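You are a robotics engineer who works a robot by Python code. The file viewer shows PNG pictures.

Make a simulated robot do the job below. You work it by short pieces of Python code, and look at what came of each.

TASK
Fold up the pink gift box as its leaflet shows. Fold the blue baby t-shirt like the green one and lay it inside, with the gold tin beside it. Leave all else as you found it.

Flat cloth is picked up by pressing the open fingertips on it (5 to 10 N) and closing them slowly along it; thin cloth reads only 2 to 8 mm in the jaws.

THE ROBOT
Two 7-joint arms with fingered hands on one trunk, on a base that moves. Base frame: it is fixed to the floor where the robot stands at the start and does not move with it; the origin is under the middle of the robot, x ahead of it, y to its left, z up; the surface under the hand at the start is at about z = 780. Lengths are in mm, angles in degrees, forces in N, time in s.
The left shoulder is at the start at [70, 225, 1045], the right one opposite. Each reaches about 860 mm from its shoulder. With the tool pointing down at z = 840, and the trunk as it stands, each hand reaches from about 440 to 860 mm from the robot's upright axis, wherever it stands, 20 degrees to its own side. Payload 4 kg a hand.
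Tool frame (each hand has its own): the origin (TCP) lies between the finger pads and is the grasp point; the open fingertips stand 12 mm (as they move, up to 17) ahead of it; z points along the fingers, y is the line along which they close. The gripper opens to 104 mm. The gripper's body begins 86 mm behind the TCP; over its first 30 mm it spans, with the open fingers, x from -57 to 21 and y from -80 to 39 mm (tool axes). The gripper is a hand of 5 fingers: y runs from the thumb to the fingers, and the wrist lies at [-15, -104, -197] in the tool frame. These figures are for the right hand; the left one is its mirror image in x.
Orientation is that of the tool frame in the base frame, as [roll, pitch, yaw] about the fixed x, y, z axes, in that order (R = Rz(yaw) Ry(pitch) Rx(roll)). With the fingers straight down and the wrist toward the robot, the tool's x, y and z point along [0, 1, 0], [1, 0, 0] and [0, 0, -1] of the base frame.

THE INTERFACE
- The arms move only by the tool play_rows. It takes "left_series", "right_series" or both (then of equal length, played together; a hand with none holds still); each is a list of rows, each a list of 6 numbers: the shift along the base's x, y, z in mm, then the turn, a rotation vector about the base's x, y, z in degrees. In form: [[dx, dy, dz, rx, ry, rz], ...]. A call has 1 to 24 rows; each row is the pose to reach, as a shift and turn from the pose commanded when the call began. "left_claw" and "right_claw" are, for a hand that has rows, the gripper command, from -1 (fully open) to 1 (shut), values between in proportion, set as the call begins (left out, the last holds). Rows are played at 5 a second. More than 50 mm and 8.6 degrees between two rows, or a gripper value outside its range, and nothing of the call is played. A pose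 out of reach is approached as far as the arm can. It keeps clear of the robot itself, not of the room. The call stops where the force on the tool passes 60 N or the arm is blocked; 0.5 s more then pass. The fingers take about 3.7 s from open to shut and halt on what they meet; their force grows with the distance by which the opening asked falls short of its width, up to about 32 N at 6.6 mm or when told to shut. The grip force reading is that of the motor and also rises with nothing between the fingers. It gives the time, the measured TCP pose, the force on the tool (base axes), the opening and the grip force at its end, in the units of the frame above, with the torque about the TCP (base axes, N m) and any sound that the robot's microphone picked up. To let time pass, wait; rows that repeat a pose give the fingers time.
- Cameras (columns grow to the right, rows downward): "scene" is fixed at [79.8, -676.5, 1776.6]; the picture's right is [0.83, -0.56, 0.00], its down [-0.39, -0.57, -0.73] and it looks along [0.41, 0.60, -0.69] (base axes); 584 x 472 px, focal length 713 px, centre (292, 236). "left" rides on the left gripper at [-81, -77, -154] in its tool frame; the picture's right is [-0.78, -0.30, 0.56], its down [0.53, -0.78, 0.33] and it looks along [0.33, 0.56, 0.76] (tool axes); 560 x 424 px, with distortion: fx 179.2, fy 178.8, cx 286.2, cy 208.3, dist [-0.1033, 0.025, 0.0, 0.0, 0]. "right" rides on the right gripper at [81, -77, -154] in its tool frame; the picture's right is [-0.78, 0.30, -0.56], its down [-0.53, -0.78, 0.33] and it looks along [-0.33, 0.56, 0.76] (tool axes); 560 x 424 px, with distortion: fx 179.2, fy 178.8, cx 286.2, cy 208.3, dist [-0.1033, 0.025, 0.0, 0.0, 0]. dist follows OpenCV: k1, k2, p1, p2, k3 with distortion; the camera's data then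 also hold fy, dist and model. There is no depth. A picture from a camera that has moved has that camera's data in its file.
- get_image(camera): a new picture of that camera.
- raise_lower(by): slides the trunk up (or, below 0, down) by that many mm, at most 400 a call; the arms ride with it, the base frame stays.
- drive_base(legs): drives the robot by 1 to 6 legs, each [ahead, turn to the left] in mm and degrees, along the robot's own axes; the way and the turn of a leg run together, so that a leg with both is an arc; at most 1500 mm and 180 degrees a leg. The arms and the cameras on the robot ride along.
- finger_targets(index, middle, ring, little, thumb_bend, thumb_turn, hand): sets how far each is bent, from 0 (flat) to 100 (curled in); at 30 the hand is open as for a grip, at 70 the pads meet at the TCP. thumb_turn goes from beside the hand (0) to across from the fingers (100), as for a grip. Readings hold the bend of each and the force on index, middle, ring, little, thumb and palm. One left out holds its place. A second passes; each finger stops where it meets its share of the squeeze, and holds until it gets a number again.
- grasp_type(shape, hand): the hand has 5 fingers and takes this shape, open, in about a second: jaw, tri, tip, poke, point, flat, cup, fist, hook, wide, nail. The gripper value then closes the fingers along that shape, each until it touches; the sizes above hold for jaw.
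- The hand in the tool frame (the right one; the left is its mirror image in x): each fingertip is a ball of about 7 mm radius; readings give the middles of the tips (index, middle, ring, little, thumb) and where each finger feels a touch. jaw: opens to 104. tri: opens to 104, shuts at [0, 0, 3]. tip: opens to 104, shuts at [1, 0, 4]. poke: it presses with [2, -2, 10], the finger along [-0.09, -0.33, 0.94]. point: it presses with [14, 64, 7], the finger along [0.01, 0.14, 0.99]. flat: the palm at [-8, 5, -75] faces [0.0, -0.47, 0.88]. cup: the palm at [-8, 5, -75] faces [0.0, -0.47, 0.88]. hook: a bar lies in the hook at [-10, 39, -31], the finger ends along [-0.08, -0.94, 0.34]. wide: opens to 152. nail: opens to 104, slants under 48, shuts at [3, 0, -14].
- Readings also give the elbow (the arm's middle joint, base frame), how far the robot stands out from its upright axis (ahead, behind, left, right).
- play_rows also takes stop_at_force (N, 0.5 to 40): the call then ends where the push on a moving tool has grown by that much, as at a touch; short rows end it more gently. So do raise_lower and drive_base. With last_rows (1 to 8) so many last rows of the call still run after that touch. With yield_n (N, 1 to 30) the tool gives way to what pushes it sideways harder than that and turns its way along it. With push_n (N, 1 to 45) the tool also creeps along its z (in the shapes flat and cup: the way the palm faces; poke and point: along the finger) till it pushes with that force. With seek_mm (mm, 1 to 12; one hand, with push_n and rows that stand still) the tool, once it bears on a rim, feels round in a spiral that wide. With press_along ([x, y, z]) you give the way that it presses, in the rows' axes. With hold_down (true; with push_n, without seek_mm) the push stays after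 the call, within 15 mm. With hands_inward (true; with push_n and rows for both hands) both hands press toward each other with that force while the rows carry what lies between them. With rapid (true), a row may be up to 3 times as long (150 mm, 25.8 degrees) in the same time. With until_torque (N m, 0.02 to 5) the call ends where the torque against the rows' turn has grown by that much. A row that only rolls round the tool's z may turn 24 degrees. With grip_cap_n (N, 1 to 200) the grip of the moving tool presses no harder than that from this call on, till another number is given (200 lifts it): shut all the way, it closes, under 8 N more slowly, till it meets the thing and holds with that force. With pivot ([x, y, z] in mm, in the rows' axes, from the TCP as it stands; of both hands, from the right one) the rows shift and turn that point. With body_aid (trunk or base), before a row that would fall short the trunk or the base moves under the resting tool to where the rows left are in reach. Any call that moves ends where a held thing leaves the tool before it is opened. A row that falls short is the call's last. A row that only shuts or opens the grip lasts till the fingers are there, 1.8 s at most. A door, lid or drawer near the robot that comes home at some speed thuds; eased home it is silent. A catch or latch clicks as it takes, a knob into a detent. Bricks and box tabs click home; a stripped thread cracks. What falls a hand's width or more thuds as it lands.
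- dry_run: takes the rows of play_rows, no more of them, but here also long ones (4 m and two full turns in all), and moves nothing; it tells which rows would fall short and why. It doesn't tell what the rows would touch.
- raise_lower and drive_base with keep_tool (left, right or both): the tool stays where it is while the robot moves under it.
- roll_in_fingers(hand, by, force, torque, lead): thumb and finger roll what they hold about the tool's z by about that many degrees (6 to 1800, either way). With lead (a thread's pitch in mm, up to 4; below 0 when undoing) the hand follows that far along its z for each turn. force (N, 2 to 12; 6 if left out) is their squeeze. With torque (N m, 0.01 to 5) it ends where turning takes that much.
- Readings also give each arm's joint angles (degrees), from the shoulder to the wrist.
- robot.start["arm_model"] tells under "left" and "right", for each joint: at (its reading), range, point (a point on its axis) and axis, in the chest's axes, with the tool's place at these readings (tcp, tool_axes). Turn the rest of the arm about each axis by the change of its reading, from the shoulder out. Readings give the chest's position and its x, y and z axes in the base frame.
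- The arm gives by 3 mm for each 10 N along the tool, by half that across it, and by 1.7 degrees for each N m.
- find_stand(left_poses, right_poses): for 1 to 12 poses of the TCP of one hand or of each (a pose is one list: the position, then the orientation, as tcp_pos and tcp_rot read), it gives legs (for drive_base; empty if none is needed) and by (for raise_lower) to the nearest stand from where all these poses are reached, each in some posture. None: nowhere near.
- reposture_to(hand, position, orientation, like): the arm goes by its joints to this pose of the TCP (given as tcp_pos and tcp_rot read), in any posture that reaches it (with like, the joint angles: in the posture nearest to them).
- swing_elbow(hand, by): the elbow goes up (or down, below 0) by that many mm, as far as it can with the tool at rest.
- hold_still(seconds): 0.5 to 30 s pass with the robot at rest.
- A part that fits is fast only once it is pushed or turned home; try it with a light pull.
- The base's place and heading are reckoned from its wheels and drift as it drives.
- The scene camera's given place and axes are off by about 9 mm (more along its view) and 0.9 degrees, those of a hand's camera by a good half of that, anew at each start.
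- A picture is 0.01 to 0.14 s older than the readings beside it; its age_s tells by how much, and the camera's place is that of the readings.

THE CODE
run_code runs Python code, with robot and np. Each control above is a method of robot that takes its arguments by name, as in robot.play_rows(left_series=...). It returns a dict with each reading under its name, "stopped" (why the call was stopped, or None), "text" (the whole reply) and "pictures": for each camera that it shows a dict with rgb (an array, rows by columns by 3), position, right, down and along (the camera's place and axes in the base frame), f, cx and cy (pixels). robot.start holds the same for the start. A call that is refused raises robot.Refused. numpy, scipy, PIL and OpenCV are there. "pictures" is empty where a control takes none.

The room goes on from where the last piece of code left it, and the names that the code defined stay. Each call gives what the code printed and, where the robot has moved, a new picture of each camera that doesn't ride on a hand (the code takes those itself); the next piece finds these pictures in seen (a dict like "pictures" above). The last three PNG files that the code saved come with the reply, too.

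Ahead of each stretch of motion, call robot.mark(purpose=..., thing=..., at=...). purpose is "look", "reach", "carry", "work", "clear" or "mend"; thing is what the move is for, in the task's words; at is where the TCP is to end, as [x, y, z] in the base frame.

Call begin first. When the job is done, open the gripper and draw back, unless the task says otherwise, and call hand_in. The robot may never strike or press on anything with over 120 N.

Request:
begin()

```text
The code runs in /workdir/runs/start0.
time_s: 0.0
left_tcp_pos: [401.7, 291.3, 969.2]
left_tcp_rot: [-180.0, 0.0, 90.0]
left_ft_force: [0.0, 0.0, 0.0]
left_wrist_torque: [0.0, 0.0, 0.0]
left_opening: 103.8
left_finger_force: 0.0
left_shape: jaw
left_bend: [30.0, 30.0, 30.0, 30.0, 30.0, 97.0]
left_finger forces: [0.0, 0.0, 0.0, 0.1, 0.0, 0.1]
left_fingertips: [[-6.2, 57.5, 3.0], [10.8, 58.8, 3.4], [27.3, 59.6, -0.2], [43.0, 57.0, -19.0], [0.0, -59.3, 1.6]]
left_joint angles: [54.4, 70.0, -18.8, 137.4, 76.6, -103.6, 52.1]
left_elbow: [178.0, 533.0, 991.0]
right_tcp_pos: [487.6, -147.5, 909.2]
right_tcp_rot: [-180.0, 0.0, 89.9]
right_ft_force: [0.0, 0.0, 0.0]
right_wrist_torque: [0.0, 0.0, 0.0]
right_opening: 103.8
right_finger_force: 0.1
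right_shape: jaw
right_bend: [30.0, 30.0, 30.0, 30.0, 30.0, 97.0]
right_finger forces: [0.0, 0.0, 0.0, 0.1, 0.1, 0.1]
right_fingertips: [[5.9, 58.0, 3.0], [-11.0, 59.3, 4.4], [-28.6, 59.4, 0.0], [-42.6, 56.5, -19.9], [0.0, -59.3, 2.0]]
right_joint angles: [81.1, 46.1, -67.0, 126.3, 58.2, -97.5, 71.7]
right_elbow: [310.0, -450.0, 1015.0]
trunk travel left (down, up): [-540.0, 400.0]
robot x, y, heading: [-0.4, 1.1, -0.1]
stands out: [560.0, 270.0, 610.0, 520.0]
chest position: [0.2, 0.1, 1044.5]
chest axes: [[1.0, -0.0001, -0.0001], [0.0001, 1.0, -0.0001], [0.0001, 0.0001, 1.0]]
at 0 s; pictures: scene
```

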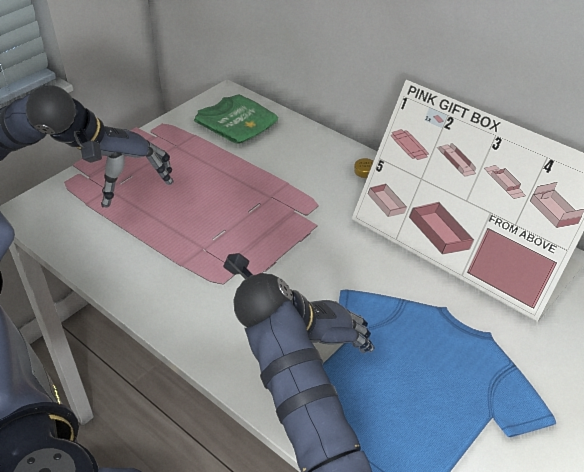

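```python
from PIL import Image
import cv2, json
print(robot.start.keys())
print(json.dumps(robot.start['arm_model'], default=str))
P={}
for c in ['scene','left','right']:
    r=robot.get_image(camera=c)
    p=r['pictures'][c]; P[c]=p
    print(c,{k:v for k,v in p.items() if k!='rgb'})
def save(img,name,s=2,box=None):
    im=Image.fromarray(np.asarray(img).astype(np.uint8))
    if box: im=im.crop(box)
    im=im.resize((int(im.width*s),int(im.height*s)),Image.LANCZOS)
    im.save(name)
save(P['scene']['rgb'],'a.png',4,(340,70,584,330))
save(P['left']['rgb'],'b.png',2)
save(P['right']['rgb'],'c.png',2)
```

```text
dict_keys(['stopped', 'text', 'time_s', 'left_tcp_pos', 'left_tcp_rot', 'left_ft_force', 'left_wrist_torque', 'left_opening', 'left_finger_force', 'left_shape', 'left_bend', 'left_finger forces', 'left_fingertips', 'left_joint angles', 'left_elbow', 'right_tcp_pos', 'right_tcp_rot', 'right_ft_force', 'right_wrist_torque', 'right_opening', 'right_finger_force', 'right_shape', 'right_bend', 'right_finger forces', 'right_fingertips', 'right_joint angles', 'right_elbow', 'trunk travel left (down, up)', 'robot x, y, heading', 'stands out', 'chest position', 'chest axes', 'pictures', 'arm_model'])
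{"left": {"at": [54.4, 69.99, -18.82, 137.39, 76.62, -103.65, 52.06], "range": [[-66.0, 170.0], [-23.0, 147.0], [-147.0, 147.0], [2.0, 144.0], [-164.0, 164.0], [-115.0, 115.0], [-172.0, 172.0]], "point": [[69.8, 154.9, 0.1], [69.8, 224.9, 0.1], [97.4, 318.0, -19.6], [177.6, 532.8, -53.7], [226.4, 467.9, 6.7], [297.0, 306.4, 122.2], [330.1, 306.3, 78.3]], "axis": [[0.0, -1.0, -0.0001], [0.582, -0.0001, 0.8132], [-0.2782, -0.9397, 0.1991], [0.5354, -0.3238, -0.78], [-0.3352, 0.7663, -0.5481], [-0.6303, -0.6148, -0.4741], [-0.6015, 0.0005, 0.7989]], "slides": [false, false, false, false, false, false, false], "tcp": [401.4, 291.2, -75.1], "tool_axes": [[0.0003, 1.0, -0.0004], [1.0, -0.0003, -0.0004], [-0.0004, -0.0004, -1.0]]}, "right": {"at": [81.08, 46.13, -67.04, 126.3, 58.21, -97.45, 71.72], "range": [[-66.0, 170.0], [-23.0, 147.0], [-147.0, 147.0], [2.0, 144.0], [-164.0, 164.0], [-115.0, 115.0], [-172.0, 172.0]], "point": [[69.8, -155.1, 0.1], [69.8, -225.1, 0.1], [137.6, -296.4, -10.6], [310.1, -450.2, -29.7], [346.7, -360.9, 0.8], [382.9, -162.5, 62.2], [416.0, -162.6, 18.3]], "axis": [[0.0, -1.0, -0.0001], [-0.1549, 0.0001, -0.9879], [0.6847, -0.7209, -0.1074], [-0.1352, -0.2704, 0.9532], [0.1719, 0.941, 0.2913], [0.7582, -0.3152, 0.5708], [0.6014, -0.0004, -0.799]], "slides": [false, false, false, false, false, false, false], "tcp": [487.3, -147.6, -135.1], "tool_axes": [[0.0015, 1.0, 0.0007], [1.0, -0.0015, -0.0006], [-0.0005, 0.0007, -1.0]]}}
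scene {'position': array([  79.8, -676.5, 1776.6]), 'right': array([ 0.8277, -0.5611,  0.    ]), 'down': array([-0.3852, -0.5682, -0.7272]), 'along': array([ 0.408 ,  0.6019, -0.6864]), 'f': 712.7, 'cx': 292.0, 'cy': 236.0, 'age_s': 0.092}
left {'position': array([ 324.3,  210.6, 1123.8]), 'right': array([-0.2962, -0.7775, -0.5547]), 'down': array([-0.7774,  0.5337, -0.3329]), 'along': array([ 0.5549,  0.3326, -0.7626]), 'f': 179.2, 'cx': 286.2, 'cy': 208.3, 'fy': 178.8, 'dist': array([-0.1033,  0.025 ,  0.    ,  0.    ,  0.    ]), 'model': 'radial', 'age_s': 0.025}
right {'position': array([ 410.7,  -67.1, 1063.4]), 'right': array([ 0.2963, -0.7757,  0.5573]), 'down': array([-0.7776, -0.5347, -0.3309]), 'along': array([ 0.5546, -0.3353, -0.7616]), 'f': 179.2, 'cx': 286.2, 'cy': 208.3, 'fy': 178.8, 'dist': array([-0.1033,  0.025 ,  0.    ,  0.    ,  0.    ]), 'model': 'radial', 'age_s': 0.039}
at 0 s; pictures: a.png, b.png, c.png
```

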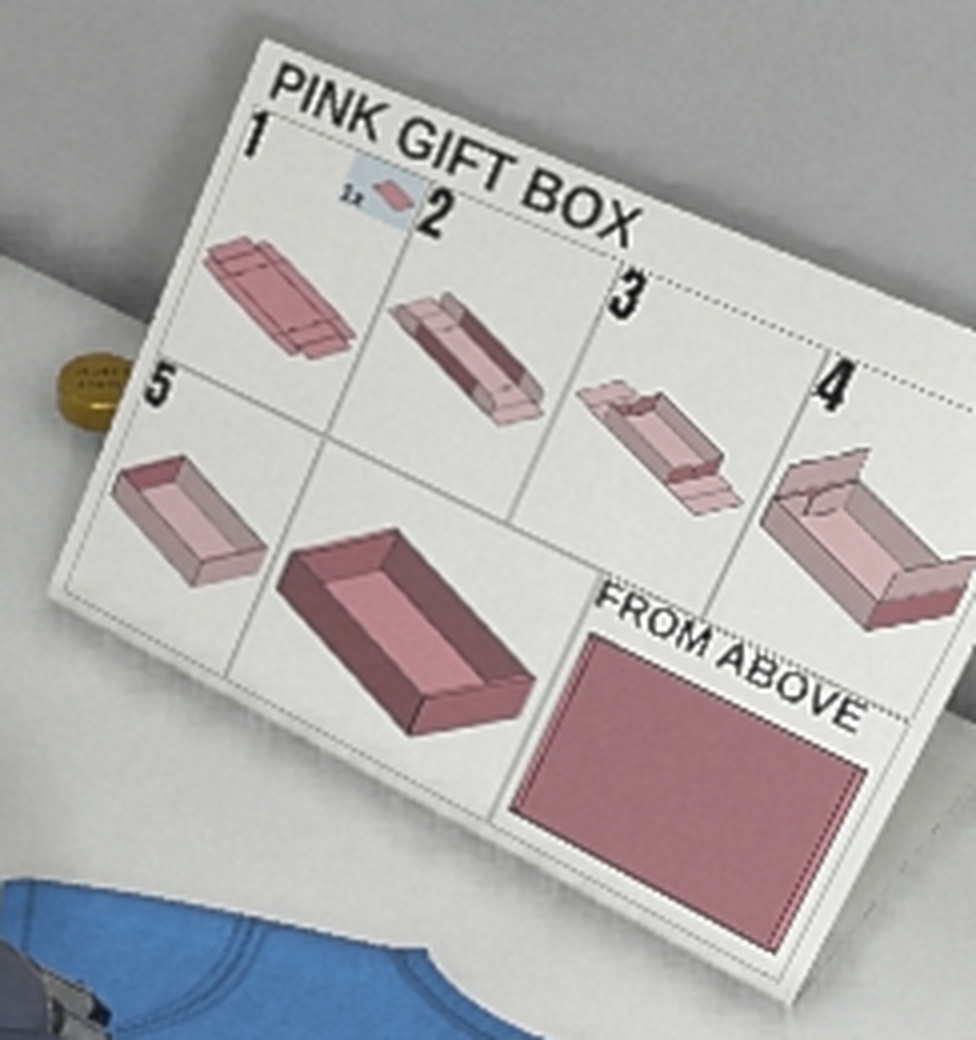

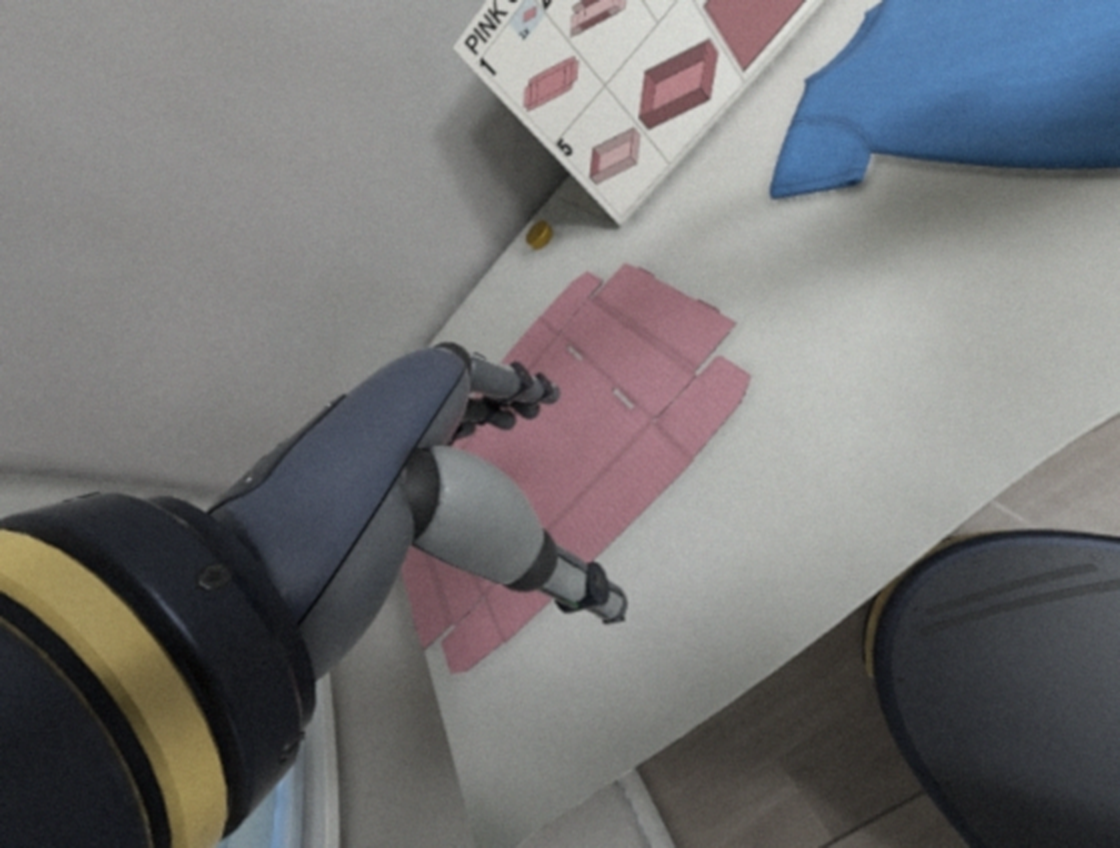

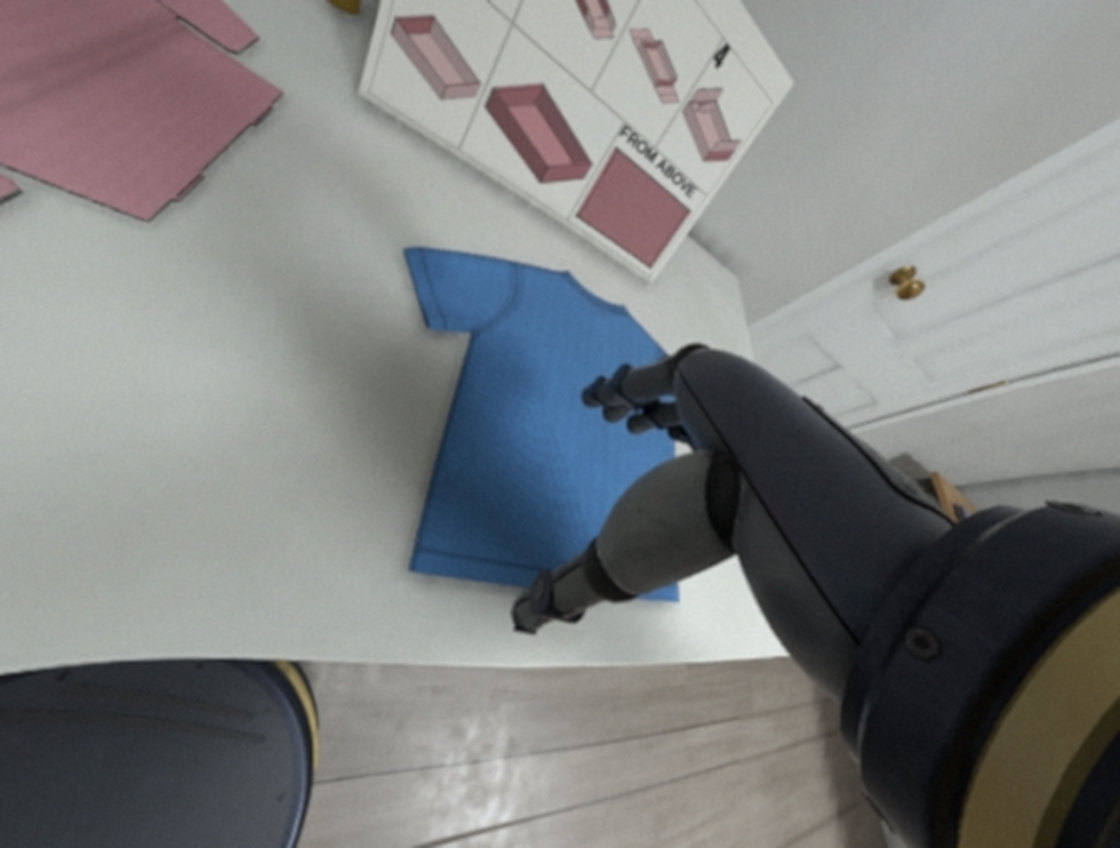

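```python
from PIL import ImageDraw
from scipy.spatial.transform import Rotation as Rot
def getp(c,n=1):
    ims=[]
    for i in range(n):
        p=robot.get_image(camera=c)['pictures'][c]
        ims.append(np.asarray(p['rgb']).astype(np.float32))
    p=dict(p); p['rgb']=np.mean(ims,0)
    return p
def proj(p,X):
    X=np.asarray(X,float); d=X-np.asarray(p['position'])
    x=d@np.asarray(p['right']); y=d@np.asarray(p['down']); z=d@np.asarray(p['along'])
    z=np.where(z<1e-3,1e-3,z)
    x=x/z;y=y/z
    if 'dist' in p:
        k1,k2=p['dist'][:2]; r2=x*x+y*y; s=1+k1*r2+k2*r2*r2; x=x*s;y=y*s
    return np.stack([p['f']*x+p['cx'],p.get('fy',p['f'])*y+p['cy']],-1)
def ray(p,u,v):
    x=(u-p['cx'])/p['f']; y=(v-p['cy'])/p.get('fy',p['f'])
    if 'dist' in p:
        k1,k2=p['dist'][:2]; rd=np.hypot(x,y); r=rd
        for i in range(50):
            r=r-(r*(1+k1*r*r+k2*r**4)-rd)/(1+3*k1*r*r+5*k2*r**4)
        if rd>0: x*=r/rd;y*=r/rd
    d=x*np.asarray(p['right'])+y*np.asarray(p['down'])+np.asarray(p['along'])
    return d/np.linalg.norm(d)
def unp(p,u,v,z=780):
    d=ray(p,u,v); o=np.asarray(p['position']); return o+d*(z-o[2])/d[2]
def ortho(p,x0,x1,y0,y1,z=780,s=2,name=None,grid=50,gain=1):
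    # up = +x, left = +y
    H=int((x1-x0)*s);W=int((y1-y0)*s)
    xs=x1-(np.arange(H)+.5)/s; ys=y1-(np.arange(W)+.5)/s
    X=np.stack([np.repeat(xs[:,None],W,1),np.repeat(ys[None],H,0),np.full((H,W),z)],-1)
    uv=proj(p,X).astype(np.float32)
    im=cv2.remap(np.asarray(p['rgb']).astype(np.float32),uv[...,0]-.5,uv[...,1]-.5,cv2.INTER_CUBIC)
    im=Image.fromarray(np.clip(im*gain,0,255).astype(np.uint8))
    if grid:
        dr=ImageDraw.Draw(im,'RGBA')
        for x in range(int(np.ceil(x0/grid)*grid),int(x1)+1,grid):
            dr.line([(0,(x1-x)*s),(W,(x1-x)*s)],fill=(255,255,0,70)); dr.text((2,(x1-x)*s),str(x),fill=(255,0,0,255))
        for y in range(int(np.ceil(y0/grid)*grid),int(y1)+1,grid):
            dr.line([((y1-y)*s,0),((y1-y)*s,H)],fill=(255,255,0,70)); dr.text(((y1-y)*s+2,2),str(y),fill=(255,0,0,255))
    if name: im.save(name)
    return im
P0={c:getp(c,8) for c in ['scene','left','right']}
ortho(P0['scene'],250,1050,-600,800,s=1.1,name='a.png')
ortho(P0['left'],250,1050,-600,800,s=1.1,name='b.png')
ortho(P0['right'],250,1050,-600,800,s=1.1,name='c.png')
```

```text
at 0 s; pictures: a.png, b.png, c.png
```

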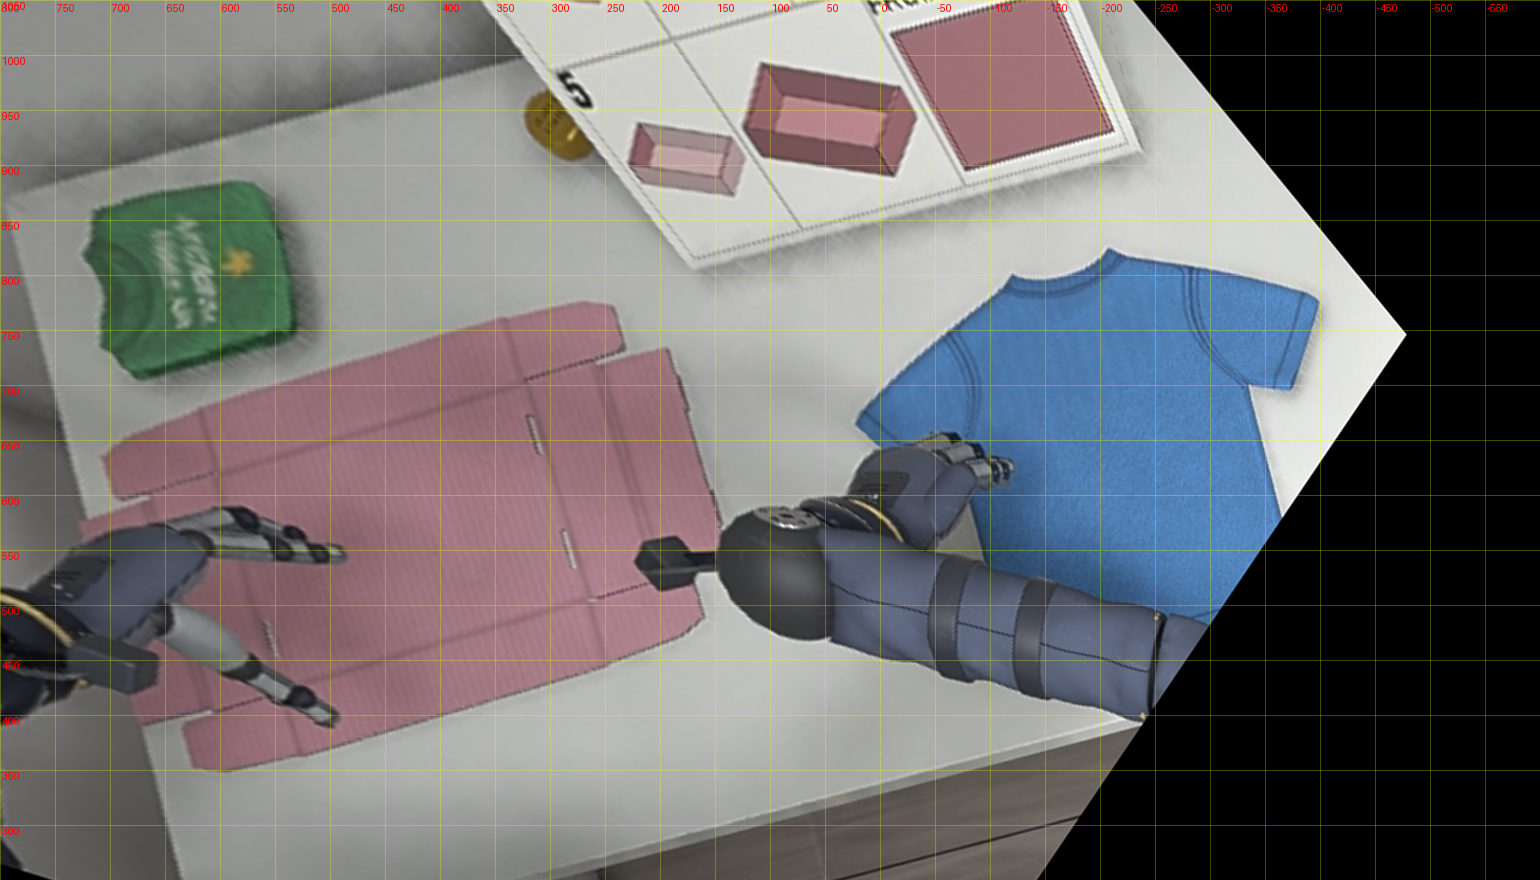

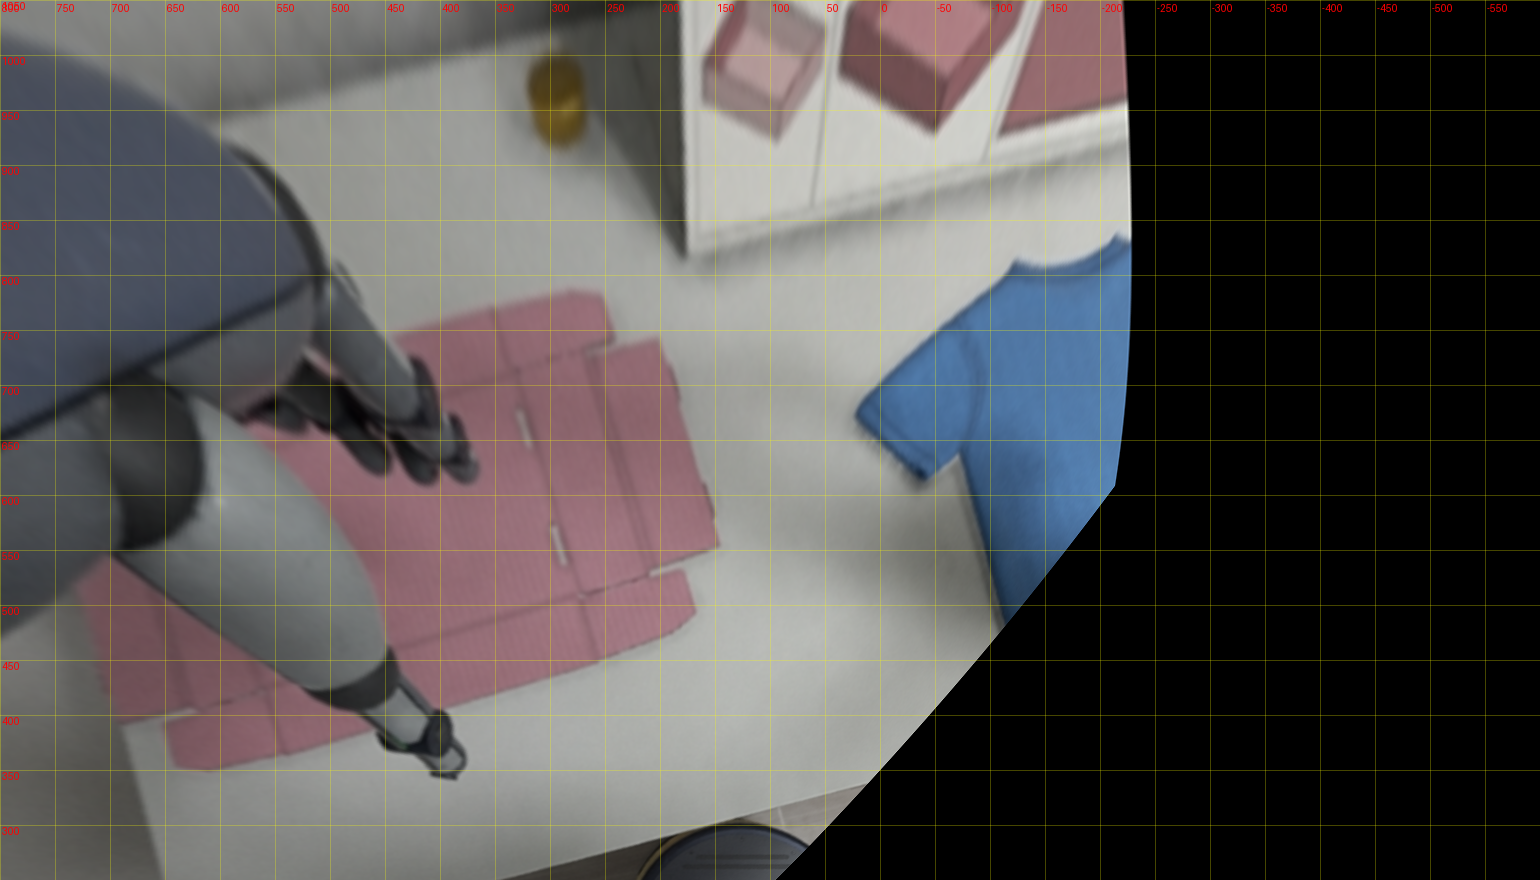

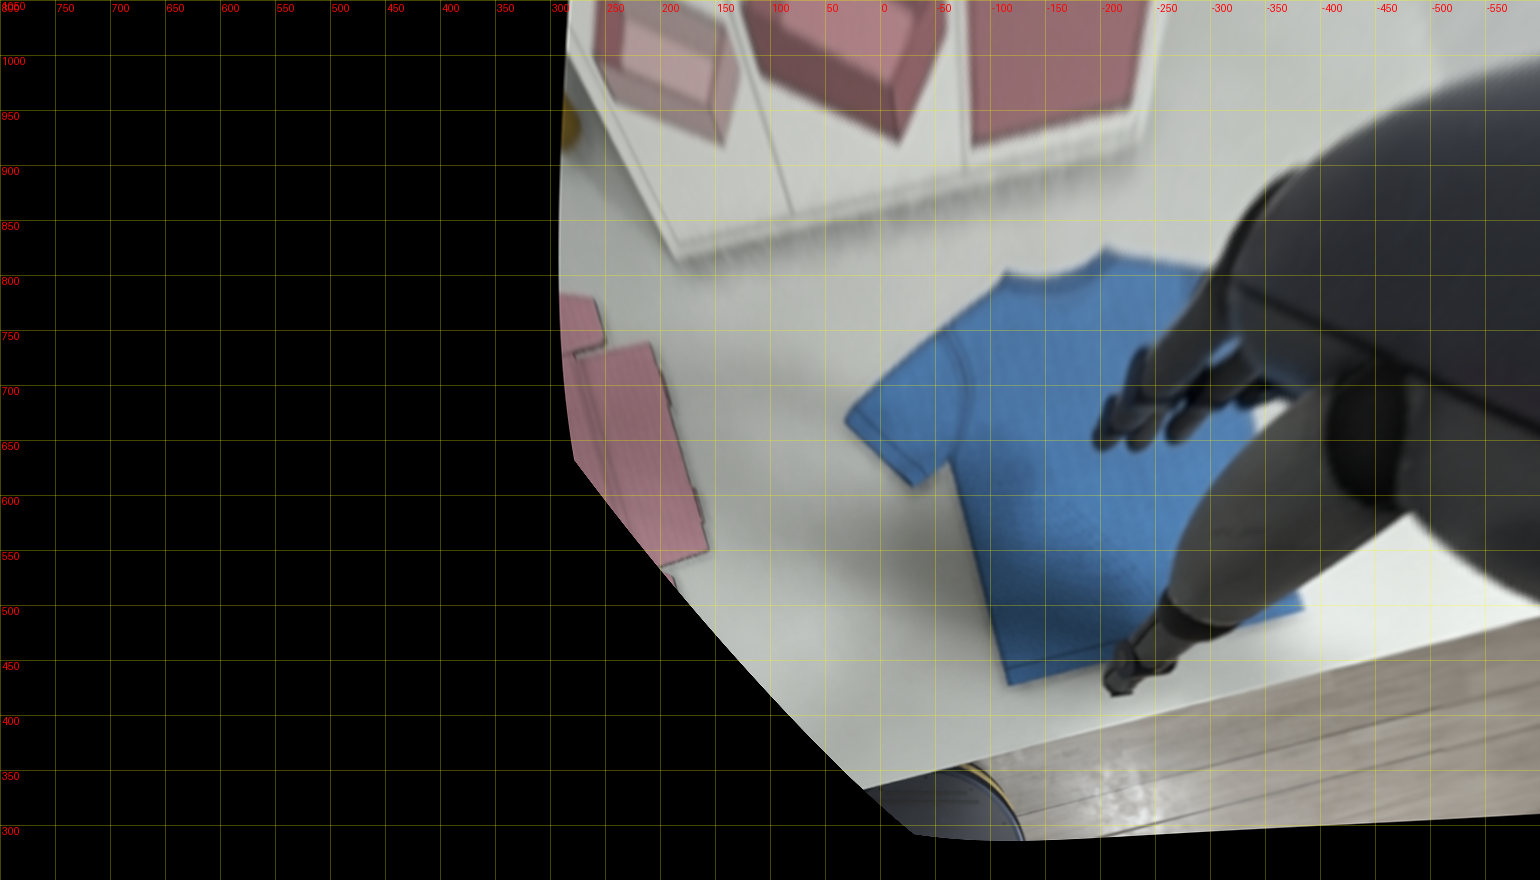

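```python
P0['scene']=getp('scene',24)
ortho(P0['scene'],330,800,120,760,s=2.4,name='a.png',grid=0,gain=1.2)
p=P0['scene']
# rectify leaflet
src=np.float32([[406,80],[640,168],[538,321],[352.5,218]])
W,H=1600,1100
dst=np.float32([[0,0],[W,0],[W,H],[0,H]])
M=cv2.getPerspectiveTransform(src,dst)
im=cv2.warpPerspective(p['rgb'],M,(W,H),flags=cv2.INTER_CUBIC)
Image.fromarray(np.clip(im,0,255).astype(np.uint8)).save('b.png')
save(np.clip(p['rgb']*1.3,0,255),'c.png',10,(180,80,295,160))
```

```text
at 0 s; pictures: a.png, b.png, c.png
```

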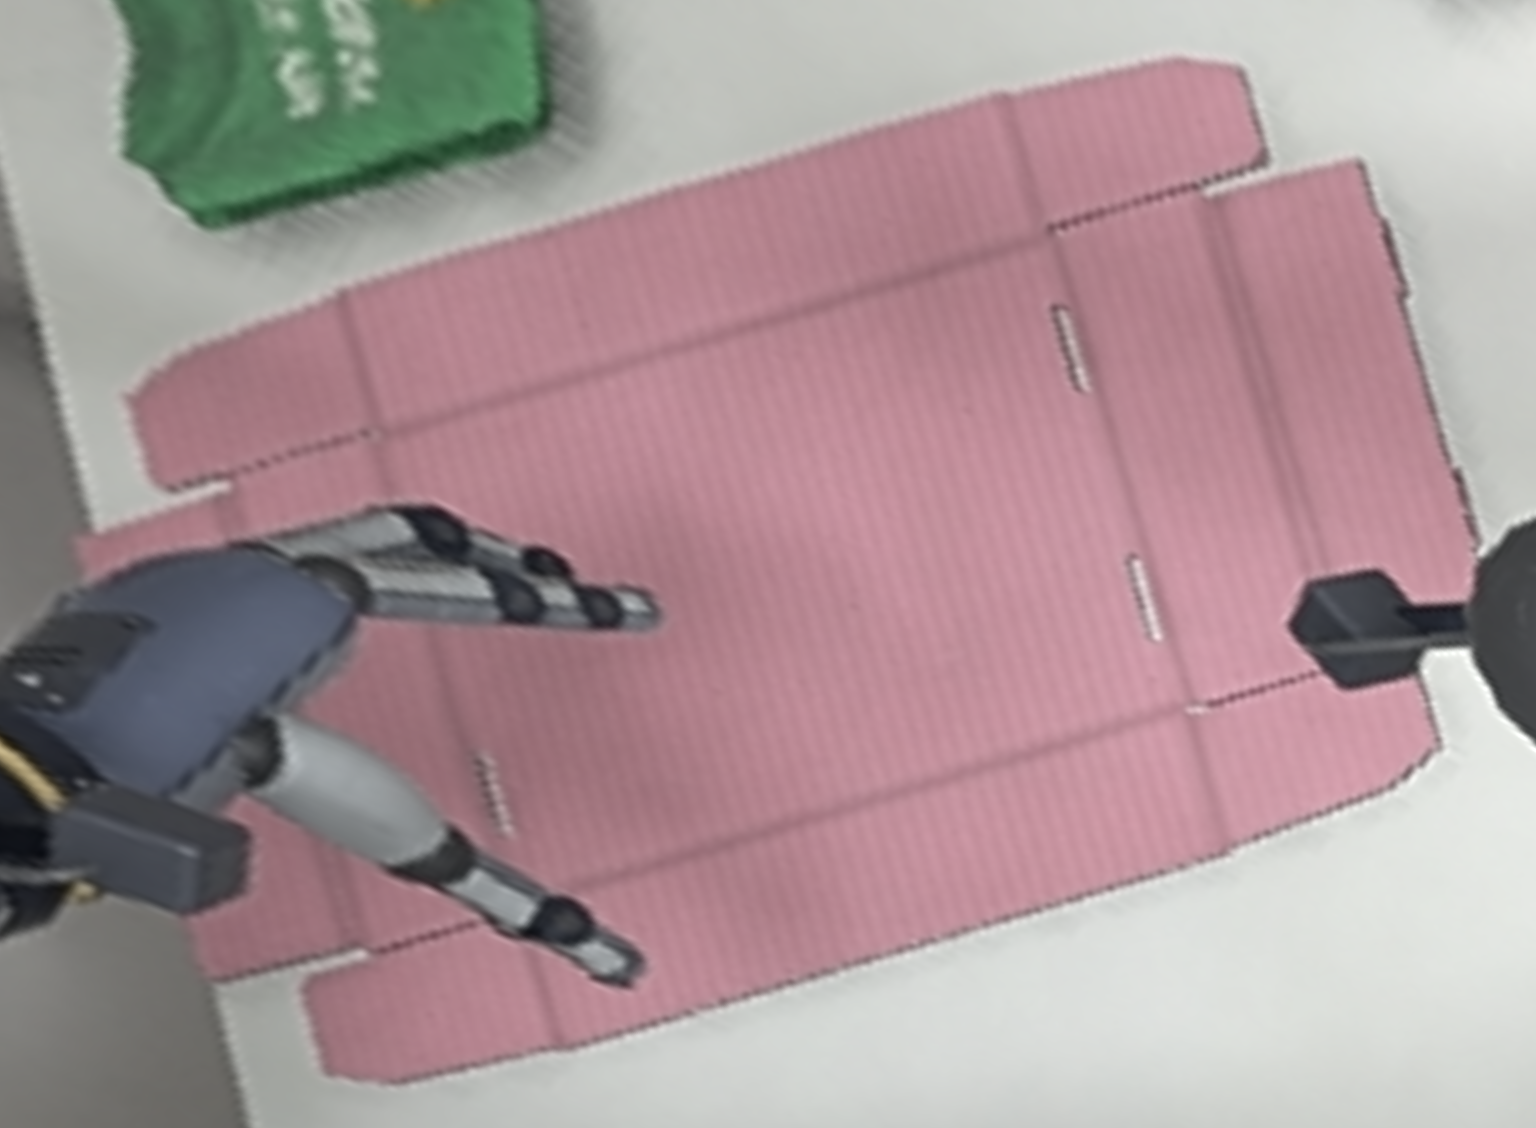

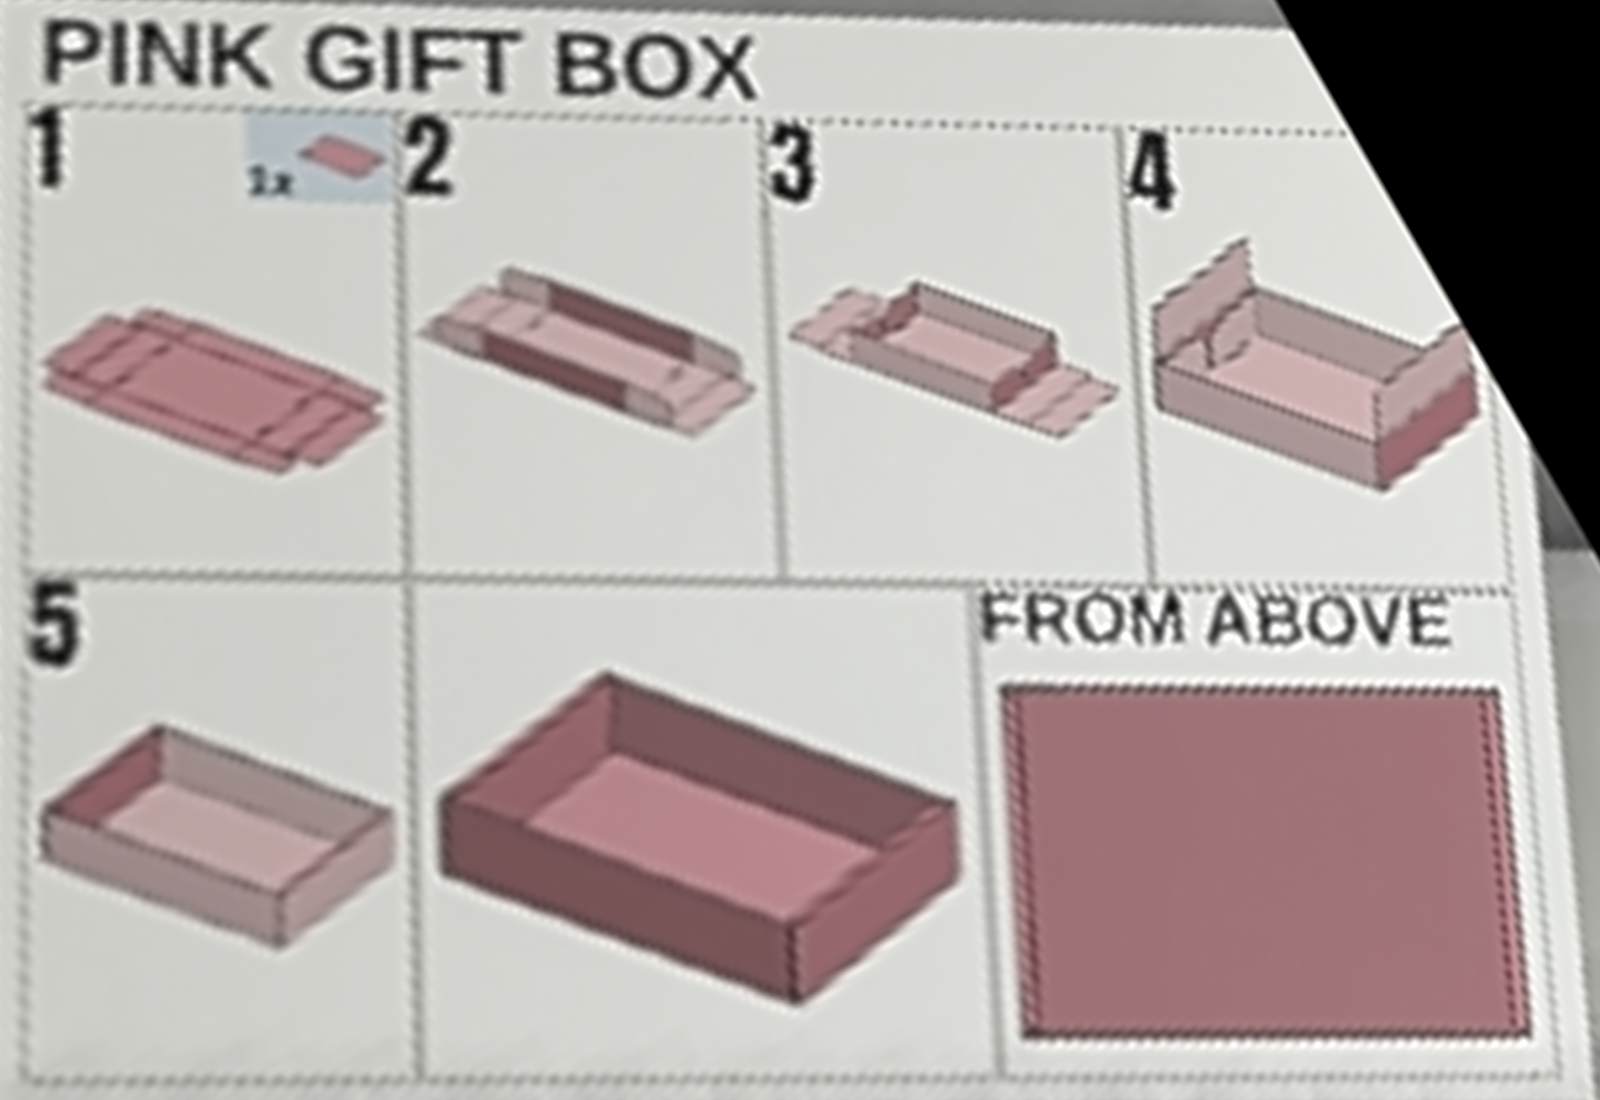

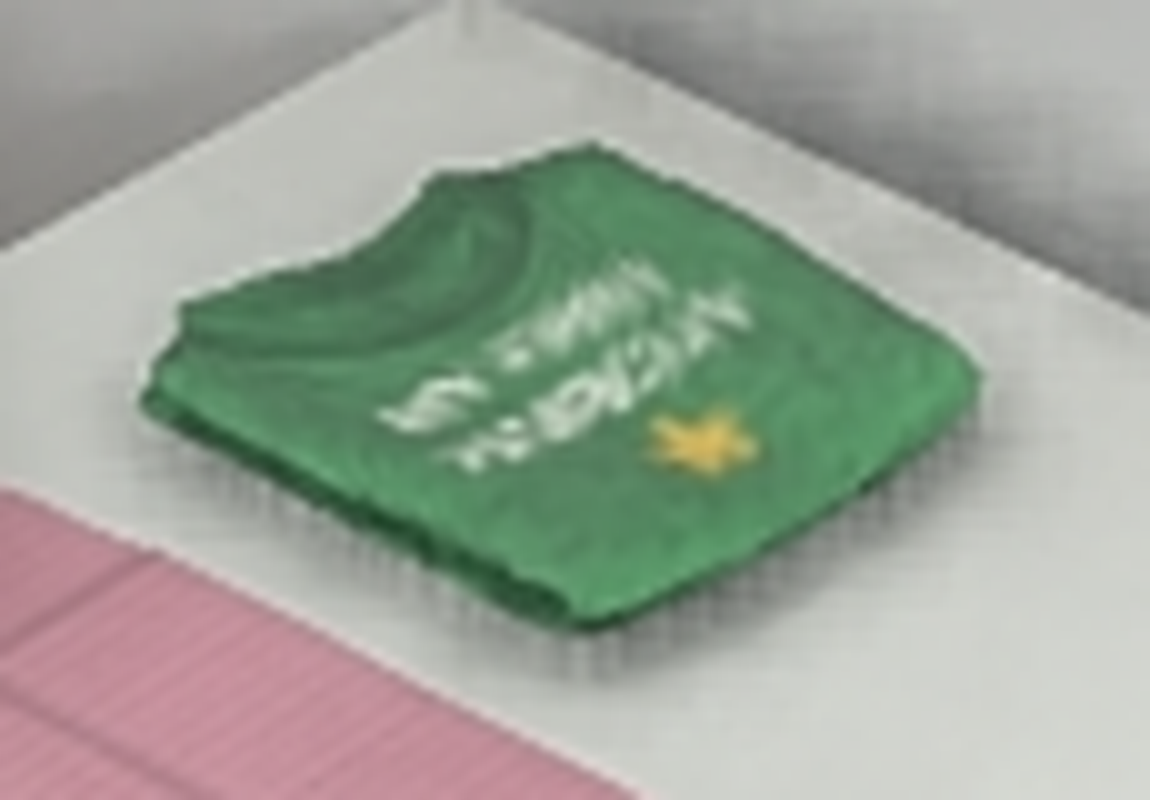

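```python
P0['left']=getp('left',24);P0['right']=getp('right',24)
def g(im,gam=0.6): return 255*(np.clip(im,0,255)/255)**gam
a=Image.fromarray(g(P0['left']['rgb']).astype(np.uint8)).crop((200,160,340,330)).resize((980,1190),Image.BICUBIC); a.save('a.png')
a=Image.fromarray(g(P0['right']['rgb']).astype(np.uint8)).crop((230,160,370,330)).resize((980,1190),Image.BICUBIC); a.save('b.png')
save(g(P0['scene']['rgb'],0.8),'c.png',3,(0,0,400,472))
th=np.radians(14.2)
def tab(X): return np.array([X[0]*np.cos(th)+X[1]*np.sin(th),-X[0]*np.sin(th)+X[1]*np.cos(th),X[2]]).round()
for uv,z in [((25,345),0),((72,322),0),((90,420),0),((2,212),780),((226,81),780),((290,470),780)]:
    X=unp(P0['scene'],*uv,z); print(uv,X.round(),tab(X))
```

```text
(25, 345) [167. 939.   0.] [392. 869.   0.]
(72, 322) [323. 945.   0.] [545. 837.   0.]
(90, 420) [230. 572.   0.] [363. 498.   0.]
(2, 212) [207. 602. 780.] [348. 533. 780.]
(226, 81) [863. 790. 780.] [1030.  554.  780.]
(290, 470) [ 381. -227.  780.] [ 313. -314.  780.]
at 0 s; pictures: a.png, b.png, c.png
```

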